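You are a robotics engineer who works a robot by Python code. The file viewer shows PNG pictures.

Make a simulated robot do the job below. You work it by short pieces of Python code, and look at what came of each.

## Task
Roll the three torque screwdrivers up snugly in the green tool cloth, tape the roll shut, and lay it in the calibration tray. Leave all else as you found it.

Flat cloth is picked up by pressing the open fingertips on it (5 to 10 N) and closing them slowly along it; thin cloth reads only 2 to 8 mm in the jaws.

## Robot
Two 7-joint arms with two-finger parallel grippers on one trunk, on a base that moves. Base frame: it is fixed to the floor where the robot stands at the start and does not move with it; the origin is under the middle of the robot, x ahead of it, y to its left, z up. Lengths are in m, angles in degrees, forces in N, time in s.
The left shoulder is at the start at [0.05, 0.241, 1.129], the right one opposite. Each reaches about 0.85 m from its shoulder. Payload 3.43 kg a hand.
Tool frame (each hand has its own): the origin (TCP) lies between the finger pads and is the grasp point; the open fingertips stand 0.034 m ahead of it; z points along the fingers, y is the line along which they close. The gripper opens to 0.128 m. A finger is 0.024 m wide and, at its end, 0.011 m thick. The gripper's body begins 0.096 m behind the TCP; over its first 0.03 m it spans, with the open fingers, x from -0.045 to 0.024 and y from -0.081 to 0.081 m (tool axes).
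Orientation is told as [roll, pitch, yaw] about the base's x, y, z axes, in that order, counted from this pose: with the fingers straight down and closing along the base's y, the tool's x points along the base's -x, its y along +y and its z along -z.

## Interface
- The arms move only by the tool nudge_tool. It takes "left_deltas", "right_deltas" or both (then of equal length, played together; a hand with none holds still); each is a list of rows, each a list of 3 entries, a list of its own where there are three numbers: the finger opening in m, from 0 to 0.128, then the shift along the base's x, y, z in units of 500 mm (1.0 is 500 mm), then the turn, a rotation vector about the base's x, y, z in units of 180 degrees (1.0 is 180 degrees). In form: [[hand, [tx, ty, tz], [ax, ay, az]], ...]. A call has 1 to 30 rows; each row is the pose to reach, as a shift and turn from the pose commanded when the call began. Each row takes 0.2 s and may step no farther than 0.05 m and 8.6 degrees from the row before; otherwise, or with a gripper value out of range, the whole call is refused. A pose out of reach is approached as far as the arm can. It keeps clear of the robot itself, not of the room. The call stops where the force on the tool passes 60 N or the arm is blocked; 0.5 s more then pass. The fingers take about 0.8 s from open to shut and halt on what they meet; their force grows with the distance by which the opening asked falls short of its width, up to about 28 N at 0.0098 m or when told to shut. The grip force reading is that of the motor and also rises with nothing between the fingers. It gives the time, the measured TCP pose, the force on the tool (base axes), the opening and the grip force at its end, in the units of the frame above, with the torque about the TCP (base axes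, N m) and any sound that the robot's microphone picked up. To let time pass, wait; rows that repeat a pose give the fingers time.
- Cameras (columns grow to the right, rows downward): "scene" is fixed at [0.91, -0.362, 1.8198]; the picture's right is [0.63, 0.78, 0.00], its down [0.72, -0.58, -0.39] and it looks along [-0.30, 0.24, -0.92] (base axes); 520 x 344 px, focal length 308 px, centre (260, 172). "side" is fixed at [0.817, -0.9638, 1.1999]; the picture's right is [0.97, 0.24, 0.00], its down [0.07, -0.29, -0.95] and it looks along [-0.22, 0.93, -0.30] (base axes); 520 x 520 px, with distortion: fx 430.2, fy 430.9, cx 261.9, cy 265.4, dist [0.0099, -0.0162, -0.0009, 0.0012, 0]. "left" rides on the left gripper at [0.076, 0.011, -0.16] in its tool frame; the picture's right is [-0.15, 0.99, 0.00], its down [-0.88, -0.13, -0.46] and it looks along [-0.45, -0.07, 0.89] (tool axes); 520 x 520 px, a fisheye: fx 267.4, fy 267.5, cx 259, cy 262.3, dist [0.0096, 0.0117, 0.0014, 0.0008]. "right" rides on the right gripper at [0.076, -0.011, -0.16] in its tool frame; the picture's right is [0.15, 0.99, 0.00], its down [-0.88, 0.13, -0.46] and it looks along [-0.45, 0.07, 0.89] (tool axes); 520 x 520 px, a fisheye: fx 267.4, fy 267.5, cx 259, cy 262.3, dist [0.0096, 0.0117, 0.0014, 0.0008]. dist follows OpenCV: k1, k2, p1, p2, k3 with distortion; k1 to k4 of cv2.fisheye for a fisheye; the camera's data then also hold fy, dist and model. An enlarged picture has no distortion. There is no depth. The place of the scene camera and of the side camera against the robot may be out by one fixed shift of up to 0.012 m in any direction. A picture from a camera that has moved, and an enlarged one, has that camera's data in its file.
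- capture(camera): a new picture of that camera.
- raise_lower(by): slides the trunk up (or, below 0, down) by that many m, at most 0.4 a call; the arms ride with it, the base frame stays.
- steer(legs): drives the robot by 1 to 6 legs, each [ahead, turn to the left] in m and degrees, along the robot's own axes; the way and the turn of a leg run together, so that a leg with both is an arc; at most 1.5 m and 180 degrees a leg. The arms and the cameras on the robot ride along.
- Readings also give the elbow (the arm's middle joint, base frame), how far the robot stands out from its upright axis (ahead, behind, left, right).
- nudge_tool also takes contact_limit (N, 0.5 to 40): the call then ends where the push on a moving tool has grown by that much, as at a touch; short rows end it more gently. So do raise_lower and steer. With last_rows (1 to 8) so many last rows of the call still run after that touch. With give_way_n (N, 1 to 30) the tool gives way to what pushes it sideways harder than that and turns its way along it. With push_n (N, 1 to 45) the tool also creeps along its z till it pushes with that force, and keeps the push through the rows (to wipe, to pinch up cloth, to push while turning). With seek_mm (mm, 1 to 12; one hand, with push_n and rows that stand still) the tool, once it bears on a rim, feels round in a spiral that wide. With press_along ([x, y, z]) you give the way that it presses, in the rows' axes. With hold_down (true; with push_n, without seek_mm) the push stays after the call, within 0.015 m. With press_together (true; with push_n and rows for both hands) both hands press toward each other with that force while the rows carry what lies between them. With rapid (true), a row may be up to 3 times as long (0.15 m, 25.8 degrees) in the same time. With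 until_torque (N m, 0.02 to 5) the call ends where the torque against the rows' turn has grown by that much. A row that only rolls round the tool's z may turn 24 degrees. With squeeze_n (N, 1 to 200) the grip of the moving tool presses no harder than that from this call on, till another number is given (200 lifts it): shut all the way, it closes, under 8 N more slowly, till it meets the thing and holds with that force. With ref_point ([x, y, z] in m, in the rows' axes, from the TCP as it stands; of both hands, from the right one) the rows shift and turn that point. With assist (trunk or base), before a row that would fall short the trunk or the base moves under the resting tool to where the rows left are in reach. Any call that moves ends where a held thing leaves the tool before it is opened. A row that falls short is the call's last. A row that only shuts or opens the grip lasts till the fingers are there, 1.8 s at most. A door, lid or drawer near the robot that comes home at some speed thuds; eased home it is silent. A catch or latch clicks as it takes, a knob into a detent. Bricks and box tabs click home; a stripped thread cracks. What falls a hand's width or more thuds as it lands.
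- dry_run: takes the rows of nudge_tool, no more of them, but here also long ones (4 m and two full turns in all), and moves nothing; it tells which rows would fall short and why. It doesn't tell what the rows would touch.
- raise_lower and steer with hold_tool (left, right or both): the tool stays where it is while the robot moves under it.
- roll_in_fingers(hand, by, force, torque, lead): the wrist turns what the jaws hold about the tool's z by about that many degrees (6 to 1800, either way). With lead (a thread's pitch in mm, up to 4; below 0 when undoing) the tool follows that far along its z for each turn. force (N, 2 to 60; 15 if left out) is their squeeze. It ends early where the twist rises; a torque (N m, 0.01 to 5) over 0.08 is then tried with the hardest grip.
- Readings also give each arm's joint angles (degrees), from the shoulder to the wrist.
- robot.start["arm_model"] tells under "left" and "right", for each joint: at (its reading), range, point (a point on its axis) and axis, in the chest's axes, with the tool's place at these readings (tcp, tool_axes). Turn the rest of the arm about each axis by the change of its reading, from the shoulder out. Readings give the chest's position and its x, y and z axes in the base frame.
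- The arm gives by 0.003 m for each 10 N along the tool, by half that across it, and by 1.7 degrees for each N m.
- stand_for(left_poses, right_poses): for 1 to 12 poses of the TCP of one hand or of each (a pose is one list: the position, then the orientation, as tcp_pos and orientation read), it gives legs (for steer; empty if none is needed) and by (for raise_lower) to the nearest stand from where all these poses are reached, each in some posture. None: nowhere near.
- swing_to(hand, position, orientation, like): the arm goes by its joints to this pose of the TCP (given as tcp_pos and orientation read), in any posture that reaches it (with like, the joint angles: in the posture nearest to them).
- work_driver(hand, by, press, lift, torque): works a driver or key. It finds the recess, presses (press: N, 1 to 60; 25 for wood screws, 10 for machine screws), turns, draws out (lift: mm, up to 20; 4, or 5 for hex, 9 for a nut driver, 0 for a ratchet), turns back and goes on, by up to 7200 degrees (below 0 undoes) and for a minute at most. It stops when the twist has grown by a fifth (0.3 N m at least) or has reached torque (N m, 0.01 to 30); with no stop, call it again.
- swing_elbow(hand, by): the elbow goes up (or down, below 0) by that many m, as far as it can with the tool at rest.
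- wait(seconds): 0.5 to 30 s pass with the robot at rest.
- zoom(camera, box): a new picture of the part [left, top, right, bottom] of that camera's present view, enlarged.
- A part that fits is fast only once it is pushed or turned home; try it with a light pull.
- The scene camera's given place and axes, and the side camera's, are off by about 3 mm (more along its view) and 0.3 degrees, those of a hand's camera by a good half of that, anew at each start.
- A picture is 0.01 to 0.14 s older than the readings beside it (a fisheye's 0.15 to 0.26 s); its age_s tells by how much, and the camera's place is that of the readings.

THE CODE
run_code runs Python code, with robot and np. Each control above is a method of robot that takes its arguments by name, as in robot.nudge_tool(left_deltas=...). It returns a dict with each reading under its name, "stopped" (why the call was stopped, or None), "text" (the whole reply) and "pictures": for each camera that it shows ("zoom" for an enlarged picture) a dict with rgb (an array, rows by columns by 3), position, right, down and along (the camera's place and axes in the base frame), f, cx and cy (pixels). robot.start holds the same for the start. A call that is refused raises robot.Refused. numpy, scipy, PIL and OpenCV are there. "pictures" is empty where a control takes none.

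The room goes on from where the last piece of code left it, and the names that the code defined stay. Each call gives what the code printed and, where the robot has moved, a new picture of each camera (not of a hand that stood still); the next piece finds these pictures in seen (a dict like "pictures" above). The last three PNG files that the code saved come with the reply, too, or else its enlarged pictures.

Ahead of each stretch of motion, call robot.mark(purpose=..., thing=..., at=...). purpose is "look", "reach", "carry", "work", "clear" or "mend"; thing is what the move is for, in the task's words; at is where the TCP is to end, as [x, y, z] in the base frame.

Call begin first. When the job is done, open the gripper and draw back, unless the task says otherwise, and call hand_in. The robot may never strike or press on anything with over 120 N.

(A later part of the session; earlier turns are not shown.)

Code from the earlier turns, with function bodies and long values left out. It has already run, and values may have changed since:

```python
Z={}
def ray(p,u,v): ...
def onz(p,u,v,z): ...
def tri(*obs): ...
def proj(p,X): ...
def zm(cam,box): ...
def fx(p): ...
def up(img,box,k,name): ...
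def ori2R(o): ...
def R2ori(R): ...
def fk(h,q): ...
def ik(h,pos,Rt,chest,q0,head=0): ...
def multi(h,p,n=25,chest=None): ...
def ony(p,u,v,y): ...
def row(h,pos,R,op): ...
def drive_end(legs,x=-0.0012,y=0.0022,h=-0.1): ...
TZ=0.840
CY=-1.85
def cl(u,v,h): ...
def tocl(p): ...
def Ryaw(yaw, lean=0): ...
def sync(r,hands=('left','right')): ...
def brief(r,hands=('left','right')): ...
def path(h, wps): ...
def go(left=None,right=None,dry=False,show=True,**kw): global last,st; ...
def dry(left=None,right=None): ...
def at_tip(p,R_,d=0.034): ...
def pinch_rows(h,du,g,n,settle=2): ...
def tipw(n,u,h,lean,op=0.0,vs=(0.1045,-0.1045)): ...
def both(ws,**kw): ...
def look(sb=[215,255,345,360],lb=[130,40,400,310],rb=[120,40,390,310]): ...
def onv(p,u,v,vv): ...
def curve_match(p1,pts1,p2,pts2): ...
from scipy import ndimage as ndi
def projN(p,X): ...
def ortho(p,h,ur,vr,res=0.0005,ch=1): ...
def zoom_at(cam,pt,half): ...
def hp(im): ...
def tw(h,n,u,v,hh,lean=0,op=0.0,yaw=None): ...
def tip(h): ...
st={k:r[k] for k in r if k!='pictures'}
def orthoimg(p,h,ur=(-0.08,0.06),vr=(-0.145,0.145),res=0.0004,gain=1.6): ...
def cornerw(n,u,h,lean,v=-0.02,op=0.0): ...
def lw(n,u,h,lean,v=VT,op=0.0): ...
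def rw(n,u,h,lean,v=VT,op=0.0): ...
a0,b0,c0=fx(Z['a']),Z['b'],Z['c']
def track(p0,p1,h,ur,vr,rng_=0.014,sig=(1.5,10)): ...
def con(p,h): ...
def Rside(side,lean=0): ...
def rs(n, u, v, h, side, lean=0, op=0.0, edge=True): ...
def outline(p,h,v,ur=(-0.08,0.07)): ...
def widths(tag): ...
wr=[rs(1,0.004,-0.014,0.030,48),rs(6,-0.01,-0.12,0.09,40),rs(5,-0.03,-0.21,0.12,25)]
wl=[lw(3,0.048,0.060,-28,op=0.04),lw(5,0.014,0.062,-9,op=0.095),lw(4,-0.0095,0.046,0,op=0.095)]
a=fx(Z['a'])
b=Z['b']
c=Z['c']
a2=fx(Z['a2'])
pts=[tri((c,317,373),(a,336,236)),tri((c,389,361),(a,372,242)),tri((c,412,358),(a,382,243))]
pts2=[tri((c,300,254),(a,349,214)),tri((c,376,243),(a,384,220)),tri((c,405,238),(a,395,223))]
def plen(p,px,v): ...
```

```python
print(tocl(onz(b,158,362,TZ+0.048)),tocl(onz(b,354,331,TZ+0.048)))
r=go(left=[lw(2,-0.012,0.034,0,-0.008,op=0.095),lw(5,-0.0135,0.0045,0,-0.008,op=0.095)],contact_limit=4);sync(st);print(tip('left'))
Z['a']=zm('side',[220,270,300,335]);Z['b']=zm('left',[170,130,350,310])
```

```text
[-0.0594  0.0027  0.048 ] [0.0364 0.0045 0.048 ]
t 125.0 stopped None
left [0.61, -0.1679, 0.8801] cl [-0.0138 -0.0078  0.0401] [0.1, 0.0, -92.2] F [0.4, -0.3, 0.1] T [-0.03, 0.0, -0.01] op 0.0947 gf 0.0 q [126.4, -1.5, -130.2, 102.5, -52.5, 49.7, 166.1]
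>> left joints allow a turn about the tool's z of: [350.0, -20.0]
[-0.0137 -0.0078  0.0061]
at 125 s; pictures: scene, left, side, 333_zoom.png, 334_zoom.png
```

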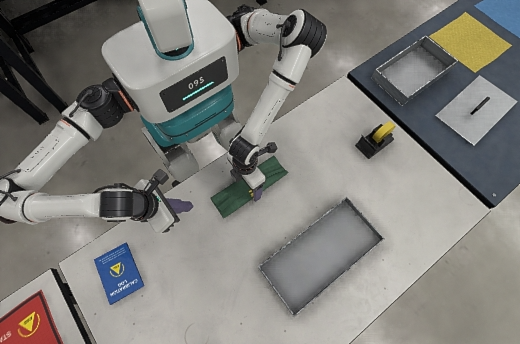

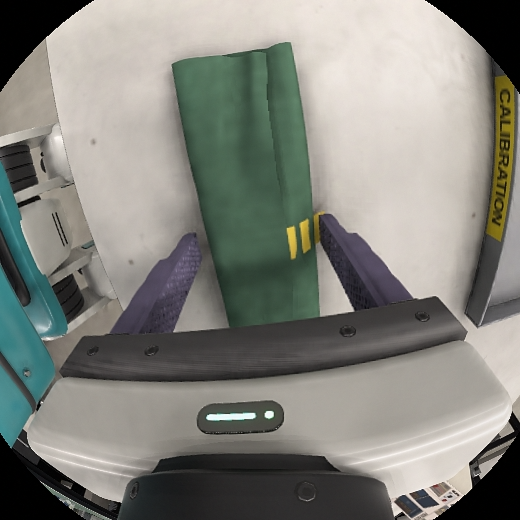

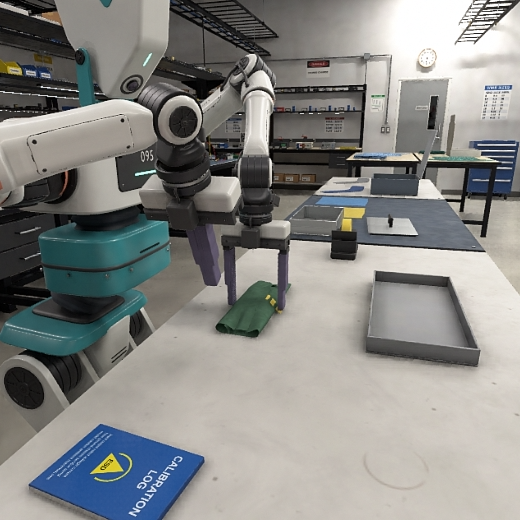

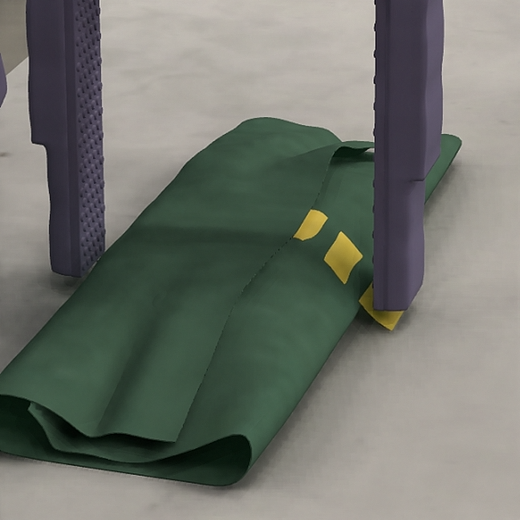

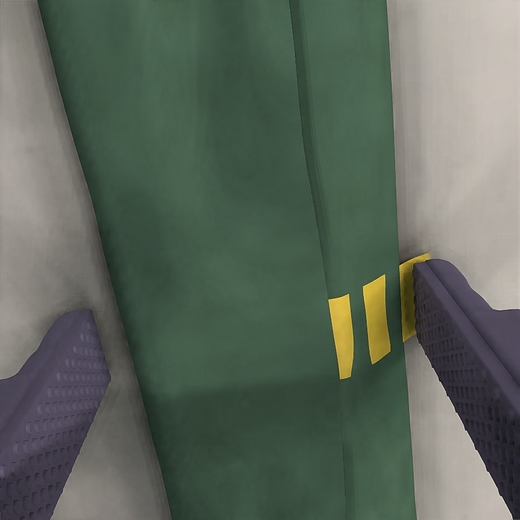

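```python
r=go(left=[(1,None,None,0.0)],squeeze_n=10);sync(st)
Z['a']=zm('side',[220,270,300,335]);Z['b']=zm('left',[170,130,350,310])
```

```text
t 127.4 stopped None
left [0.61, -0.1685, 0.8793] cl [-0.0137 -0.0084  0.0393] [-0.1, 0.1, -92.1] F [2.6, -1.0, 1.1] T [-0.03, -0.11, 0.02] op 0.0711 gf 8.2 q [126.3, -1.5, -130.2, 102.1, -52.4, 50.0, 165.8]
>> left joints allow a turn about the tool's z of: [350.0, -20.0]
at 127 s; pictures: scene, left, side, 337_zoom.png, 338_zoom.png
```

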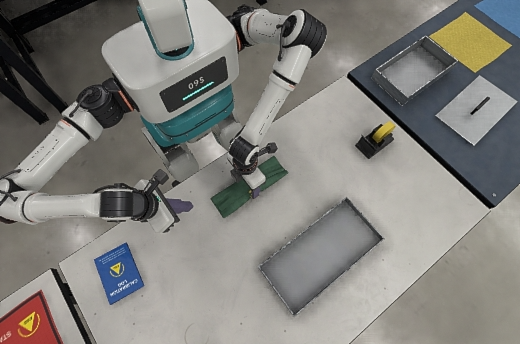

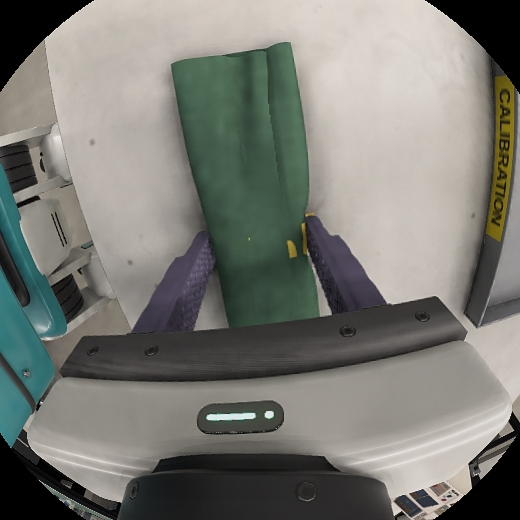

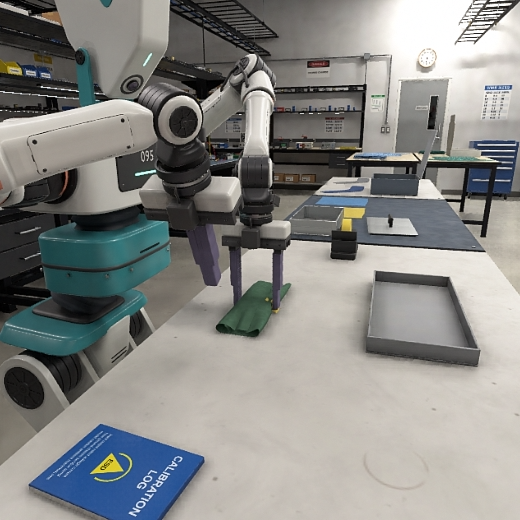

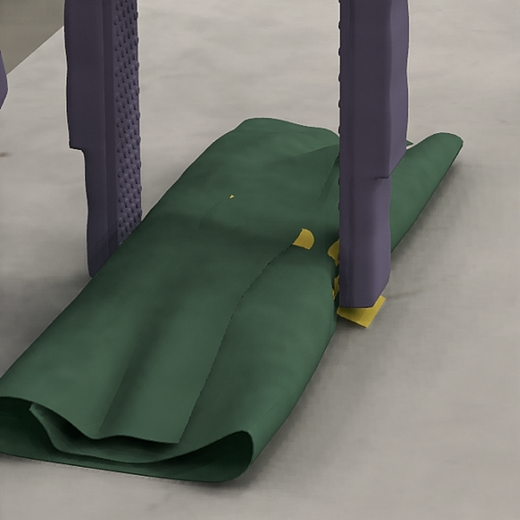

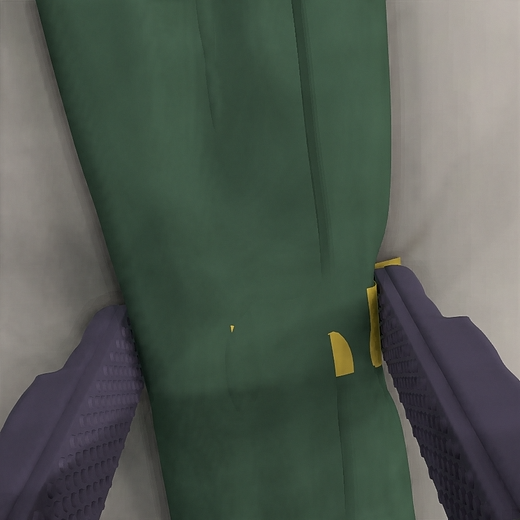

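```python
PT=at_tip(cl(0.285,0.04,0.011),Ryaw(270+CY,0))
robot.mark(purpose='carry',thing='taped roll to the calibration tray',at=PT.tolist())
r=go(left=[lw(3,-0.013,0.022,0,-0.008),lw(5,0.03,0.085,0,0.015)]);sync(st);print(tip('left'))
Z['a']=zm('side',[205,245,325,345]);Z['b']=zm('left',[150,30,370,330])
```

```text
t 129.5 stopped None
left [0.6557, -0.1459, 0.9588] cl [0.0312 0.0156 0.1188] [0.0, -0.1, -91.7] F [-0.6, 0.6, -2.6] T [0.01, 0.0, 0.01] op 0.071 gf 7.5 q [130.4, 6.0, -126.3, 95.1, -47.1, 63.0, 155.4]
>> left joints allow a turn about the tool's z of: [340.0, -40.0]
[0.0312 0.0156 0.0848]
at 130 s; pictures: scene, left, side, 341_zoom.png, 342_zoom.png
```

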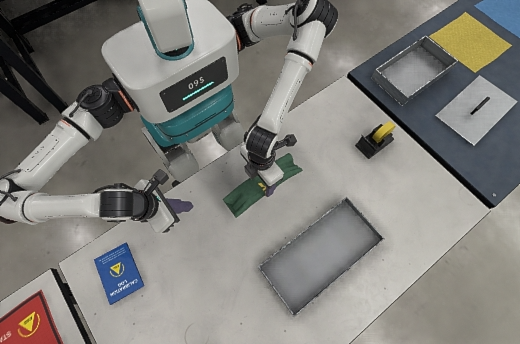

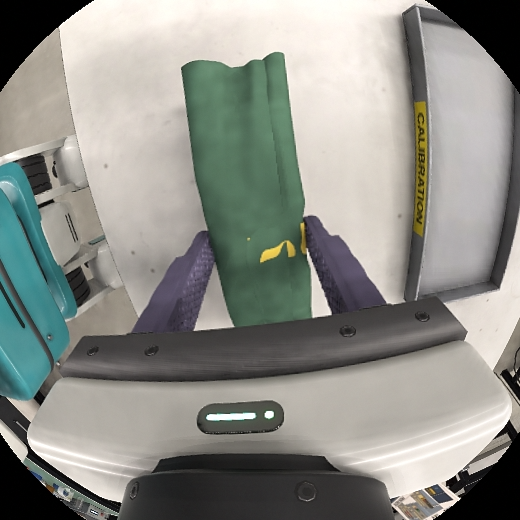

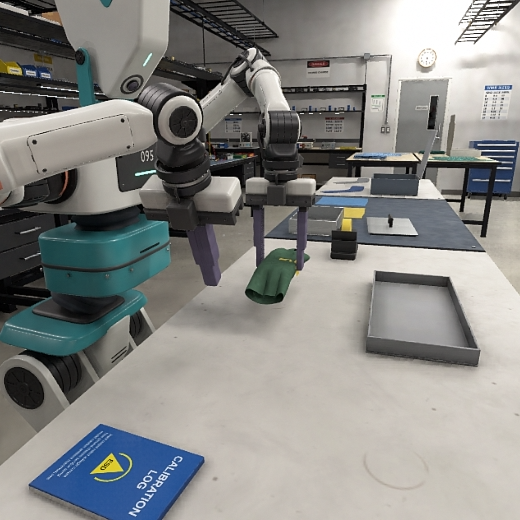

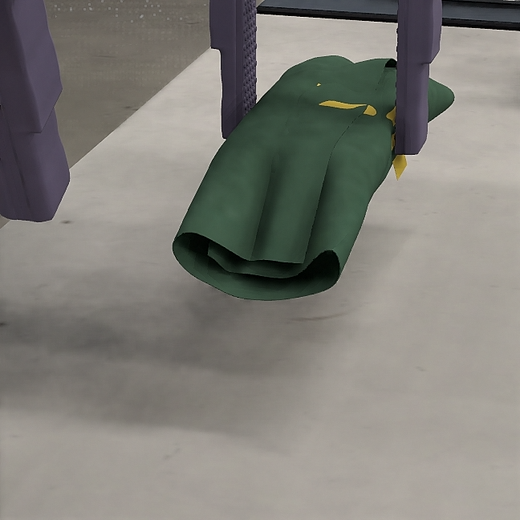

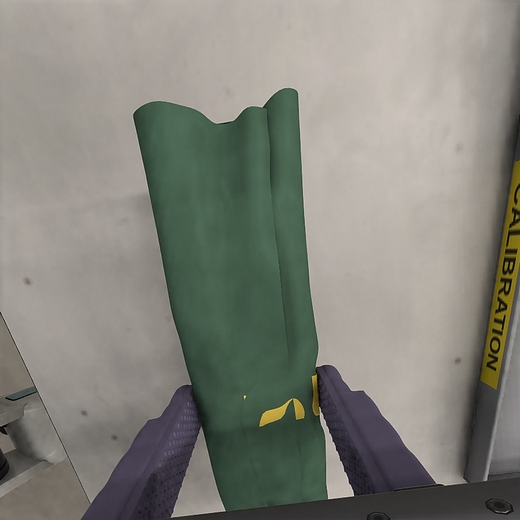

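```python
r=go(left=[lw(7,0.17,0.082,0,0.036)]);sync(st)
r=robot.steer(legs=[[0,-16]],hold_tool='left');last=r;st={k:r[k] for k in r if k!='pictures'};sync(st);brief(r);print(r['robot x, y, heading'])
go(left=[lw(6,0.287,0.062,0,0.04),lw(5,0.287,0.012,0,0.04)],dry=True)
```

```text
t 131.4 stopped None
left [0.7951, -0.1304, 0.9565] cl [0.17   0.0356 0.1165] [-0.1, 0.0, -91.7] F [0.3, -0.1, -2.9] T [0.0, -0.01, -0.01] op 0.071 gf 8.4 q [114.3, 0.9, -125.0, 56.6, -50.1, 78.2, 134.1]
>> left joints allow a turn about the tool's z of: [310.0, -40.0]
t 134.9 stopped None
left [0.7938, -0.1325, 0.9575] cl [0.1688 0.0335 0.1175] [-0.2, 0.0, -92.3] F [0.8, 0.2, -2.9] T [-0.01, 0.01, 0.01] op 0.071 gf 8.1 q [123.9, 24.9, -132.5, 81.5, -54.1, 72.1, 145.0]
right [0.5126, -0.4657, 0.9961] cl [-0.1015 -0.3086  0.1561] [-0.1, 24.8, -107.8] F [-0.5, -0.3, -0.2] T [0.0, -0.06, 0.02] op 0.0 gf 22.1 q [93.9, 70.7, -77.2, 120.4, -64.8, 84.1, -38.4]
[0.2296, -0.1508, -18.0]
left 11 max step 0.03 0.1
every row is in reach
at 135 s; pictures: scene, right, left, side
```

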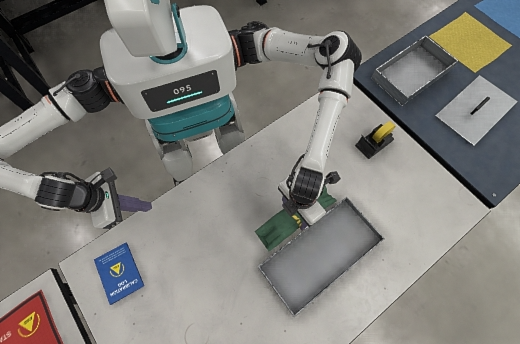

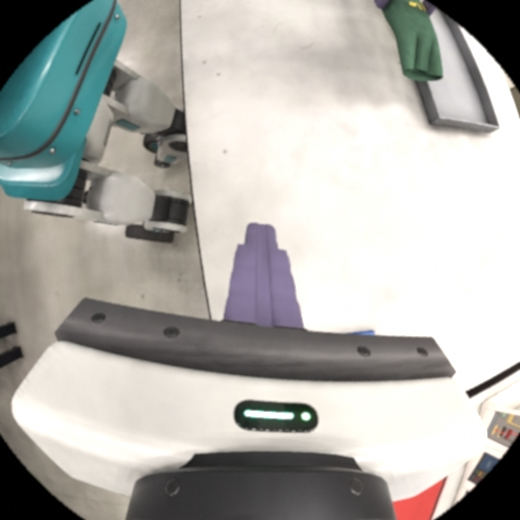

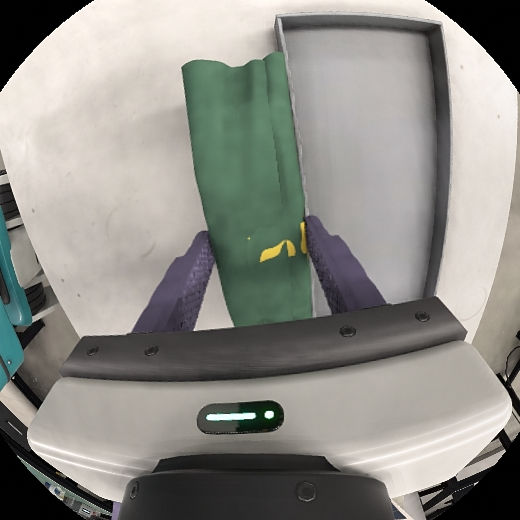

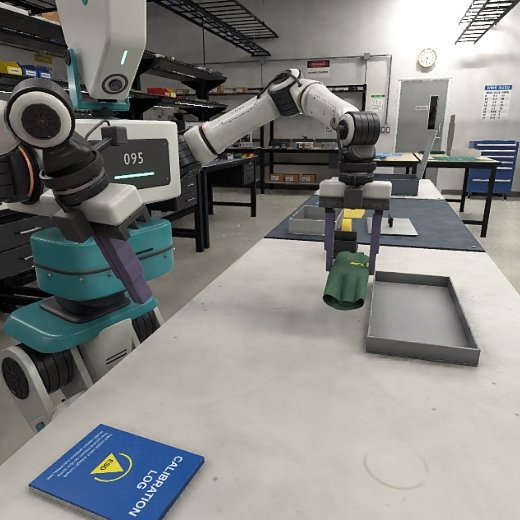

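```python
p=seen['left'];print(tocl(onz(p,276,15,.869)),tocl(onz(p,442,22,.869)))
r=go(left=[lw(5,0.272,0.074,0,0.034),lw(4,0.284,0.028,0,0.034)]);sync(st);print(tip('left'))
r=go(left=[lw(2,0.288,0.018,0,0.034),lw(3,0.292,0.0075,0,0.034)],contact_limit=3.5);sync(st);print(tip('left'))
Z['a']=zm('side',[355,250,485,370]);Z['b']=zm('left',[130,10,400,330])
```

```text
[0.2129 0.2213 0.029 ] [0.382 0.222 0.029]
t 137.2 stopped None
left [0.9086, -0.1348, 0.9] cl [0.2836 0.0349 0.06  ] [0.3, 0.3, -91.7] F [0.2, -0.5, -2.1] T [0.01, -0.02, -0.01] op 0.071 gf 8.1 q [101.2, 13.8, -123.2, 37.8, -59.3, 80.9, 124.8]
>> left joints allow a turn about the tool's z of: [300.0, -50.0]
[0.2838 0.0351 0.026 ]
t 139.0 stopped stopped in row 5 (left hand): the force on the tool changed by as much as was asked; the commanded pose now lies on the row's line, as far along as the tool got
left [0.9172, -0.1356, 0.8843] cl [0.2922 0.0344 0.0443] [-0.3, -0.4, -91.8] F [-1.2, 0.0, -1.7] T [-0.04, 0.05, 0.04] op 0.071 gf 8.4 q [97.7, 11.2, -122.6, 30.7, -58.9, 81.5, 121.3]
>> left joints allow a turn about the tool's z of: [290.0, -50.0]
>> stopped in row 5 (left hand): the force on the tool changed by as much as was asked; the commanded pose now lies on the row's line, as far along as the tool got
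[0.2921 0.0341 0.0103]
at 139 s; pictures: scene, left, side, 350_zoom.png, 351_zoom.png
```

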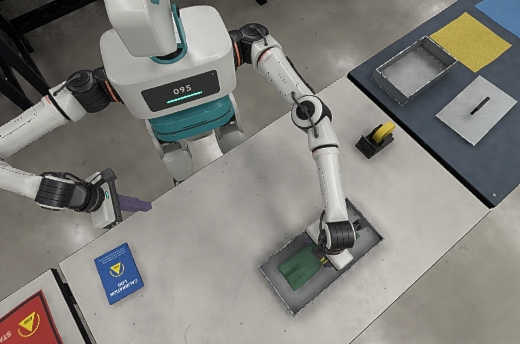

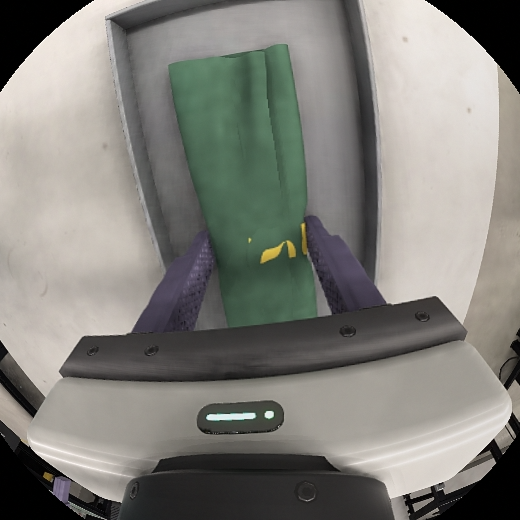

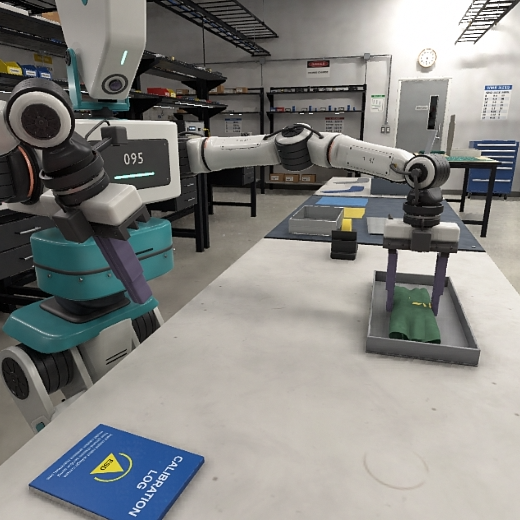

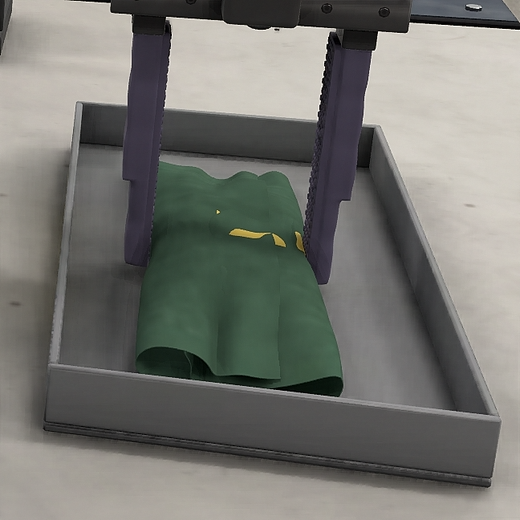

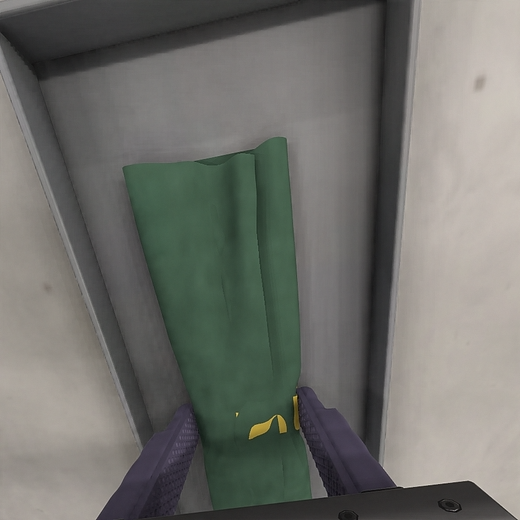

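```python
robot.mark(purpose='clear',thing='taped roll',at=lw(1,0.17,0.16,0,0.13)[1].tolist())
r=go(left=[(1,None,None,0.098)],show=False);sync(st)
r=go(left=[lw(3,0.290,0.060,0,0.035,op=0.098),lw(6,0.19,0.15,0,0.10,op=0.098)],right=[(4,None,None,0.10)]);sync(st)
Z['a']=zm('side',[365,265,475,365]);Z['d']=zm('scene',[255,190,390,320]);Z['b']=zm('left',[280,100,480,330])
```

```text
t 142.0 stopped None
left [0.8162, -0.0679, 1.0261] cl [0.1891 0.0988 0.1861] [0.6, 0.1, -91.7] F [-0.4, -0.5, -0.1] T [0.01, -0.01, 0.03] op 0.0977 gf 0.1 q [125.4, 35.7, -122.4, 78.3, -60.9, 86.7, 140.2]
right [0.5127, -0.4661, 0.9957] cl [-0.1014 -0.309   0.1557] [-0.1, 24.8, -107.9] F [-0.8, -0.1, -0.4] T [-0.01, -0.04, -0.02] op 0.0999 gf 0.1 q [93.8, 70.7, -77.2, 120.4, -64.8, 84.1, -38.5]
>> left joints allow a turn about the tool's z of: [310.0, -40.0]
>> right joints allow a turn about the tool's z of: [210.0, -130.0]
at 142 s; pictures: scene, right, left, side, 355_zoom.png, 356_zoom.png, 357_zoom.png
```

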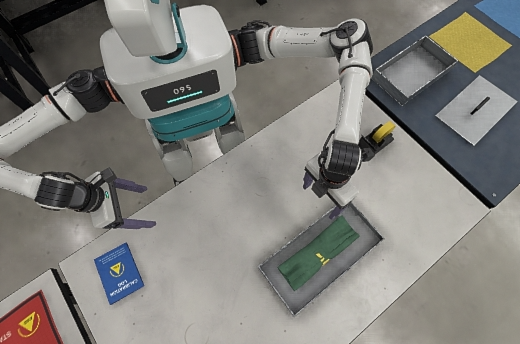

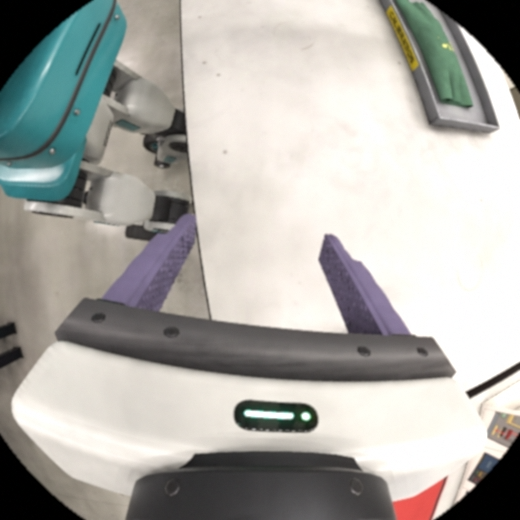

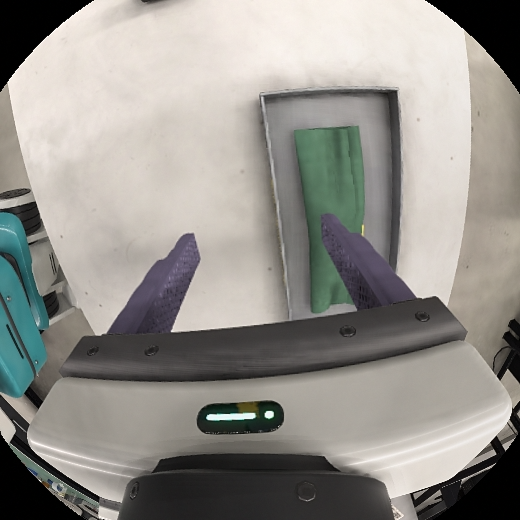

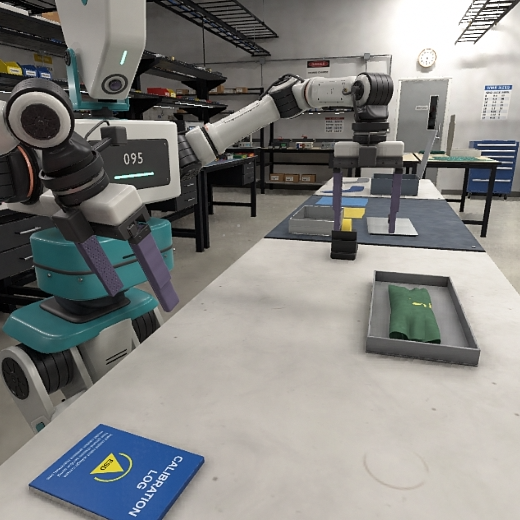

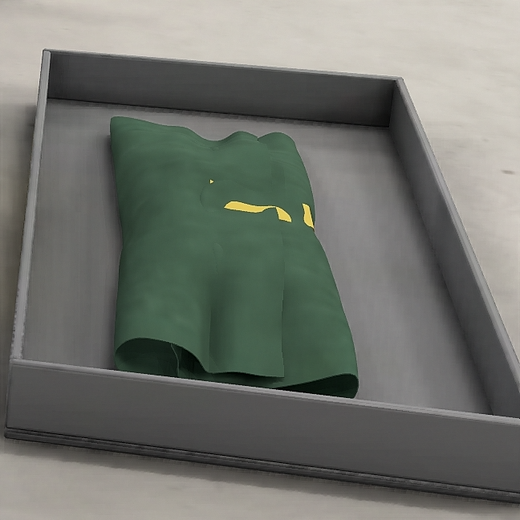

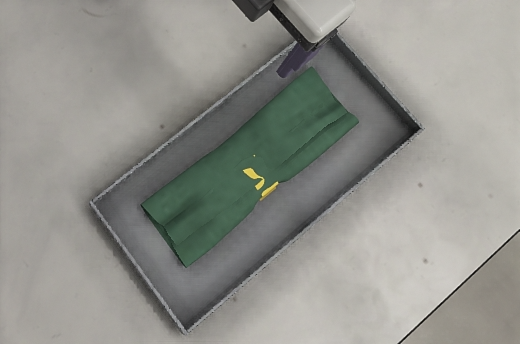

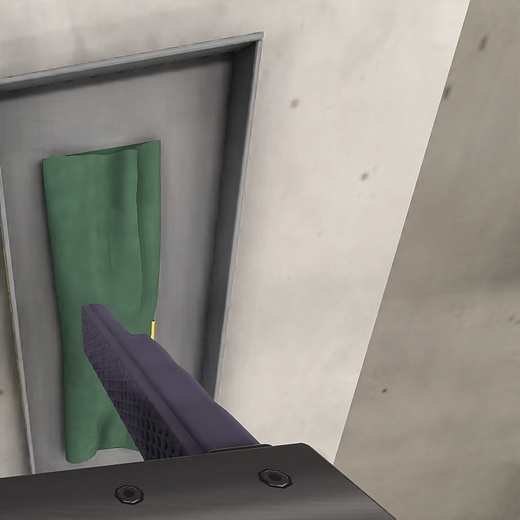

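```python
d0=Z['d']
r=robot.wait(seconds=4)
d1=zm('scene',[255,190,390,320])
print('change',np.abs(ndi.gaussian_filter(d1['rgb'].astype(float)-d0['rgb'].astype(float),(2,2,0))).max())
d1=fx(d1)
print('widths',[outline(d1,0.017,v,(0.22,0.375)) for v in (-0.06,-0.01,0.034,0.08,0.14)])
Z['a']=zm('scene',[300,235,345,280]);Z['b']=zm('scene',[80,100,420,325])
```

```text
change 55.812752534836335
widths [(np.float64(0.248), np.float64(0.3312)), (np.float64(0.2496), np.float64(0.3292)), (np.float64(0.2512), np.float64(0.326)), (np.float64(0.2488), np.float64(0.329)), (np.float64(0.2458), np.float64(0.3292))]
at 146 s; pictures: scene, side, 360_zoom.png, 361_zoom.png, 362_zoom.png
```

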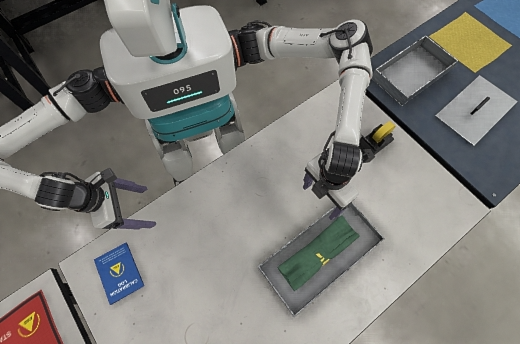

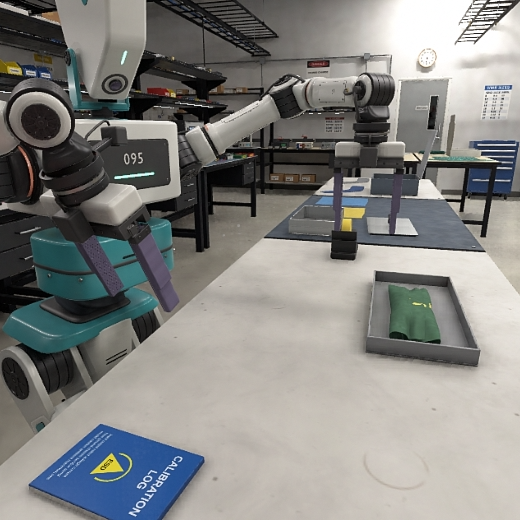

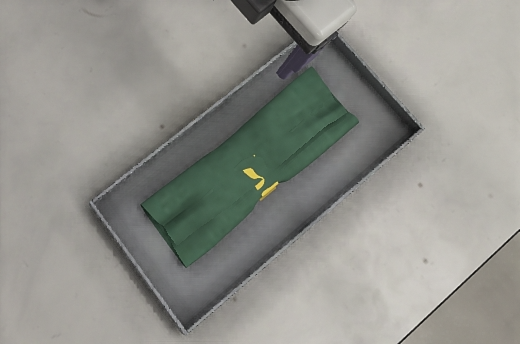

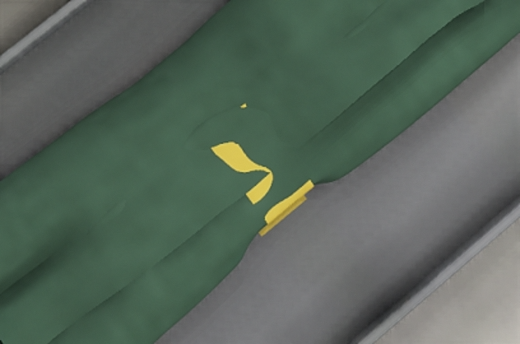

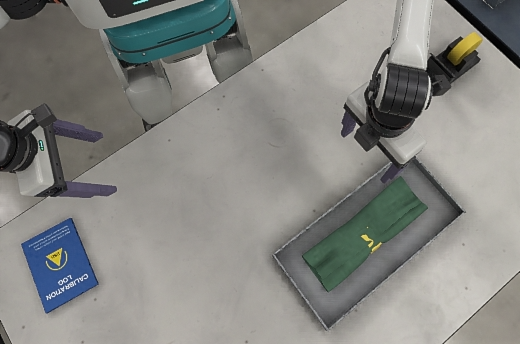

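Request:
hand_in()

```text
Handed in.
```

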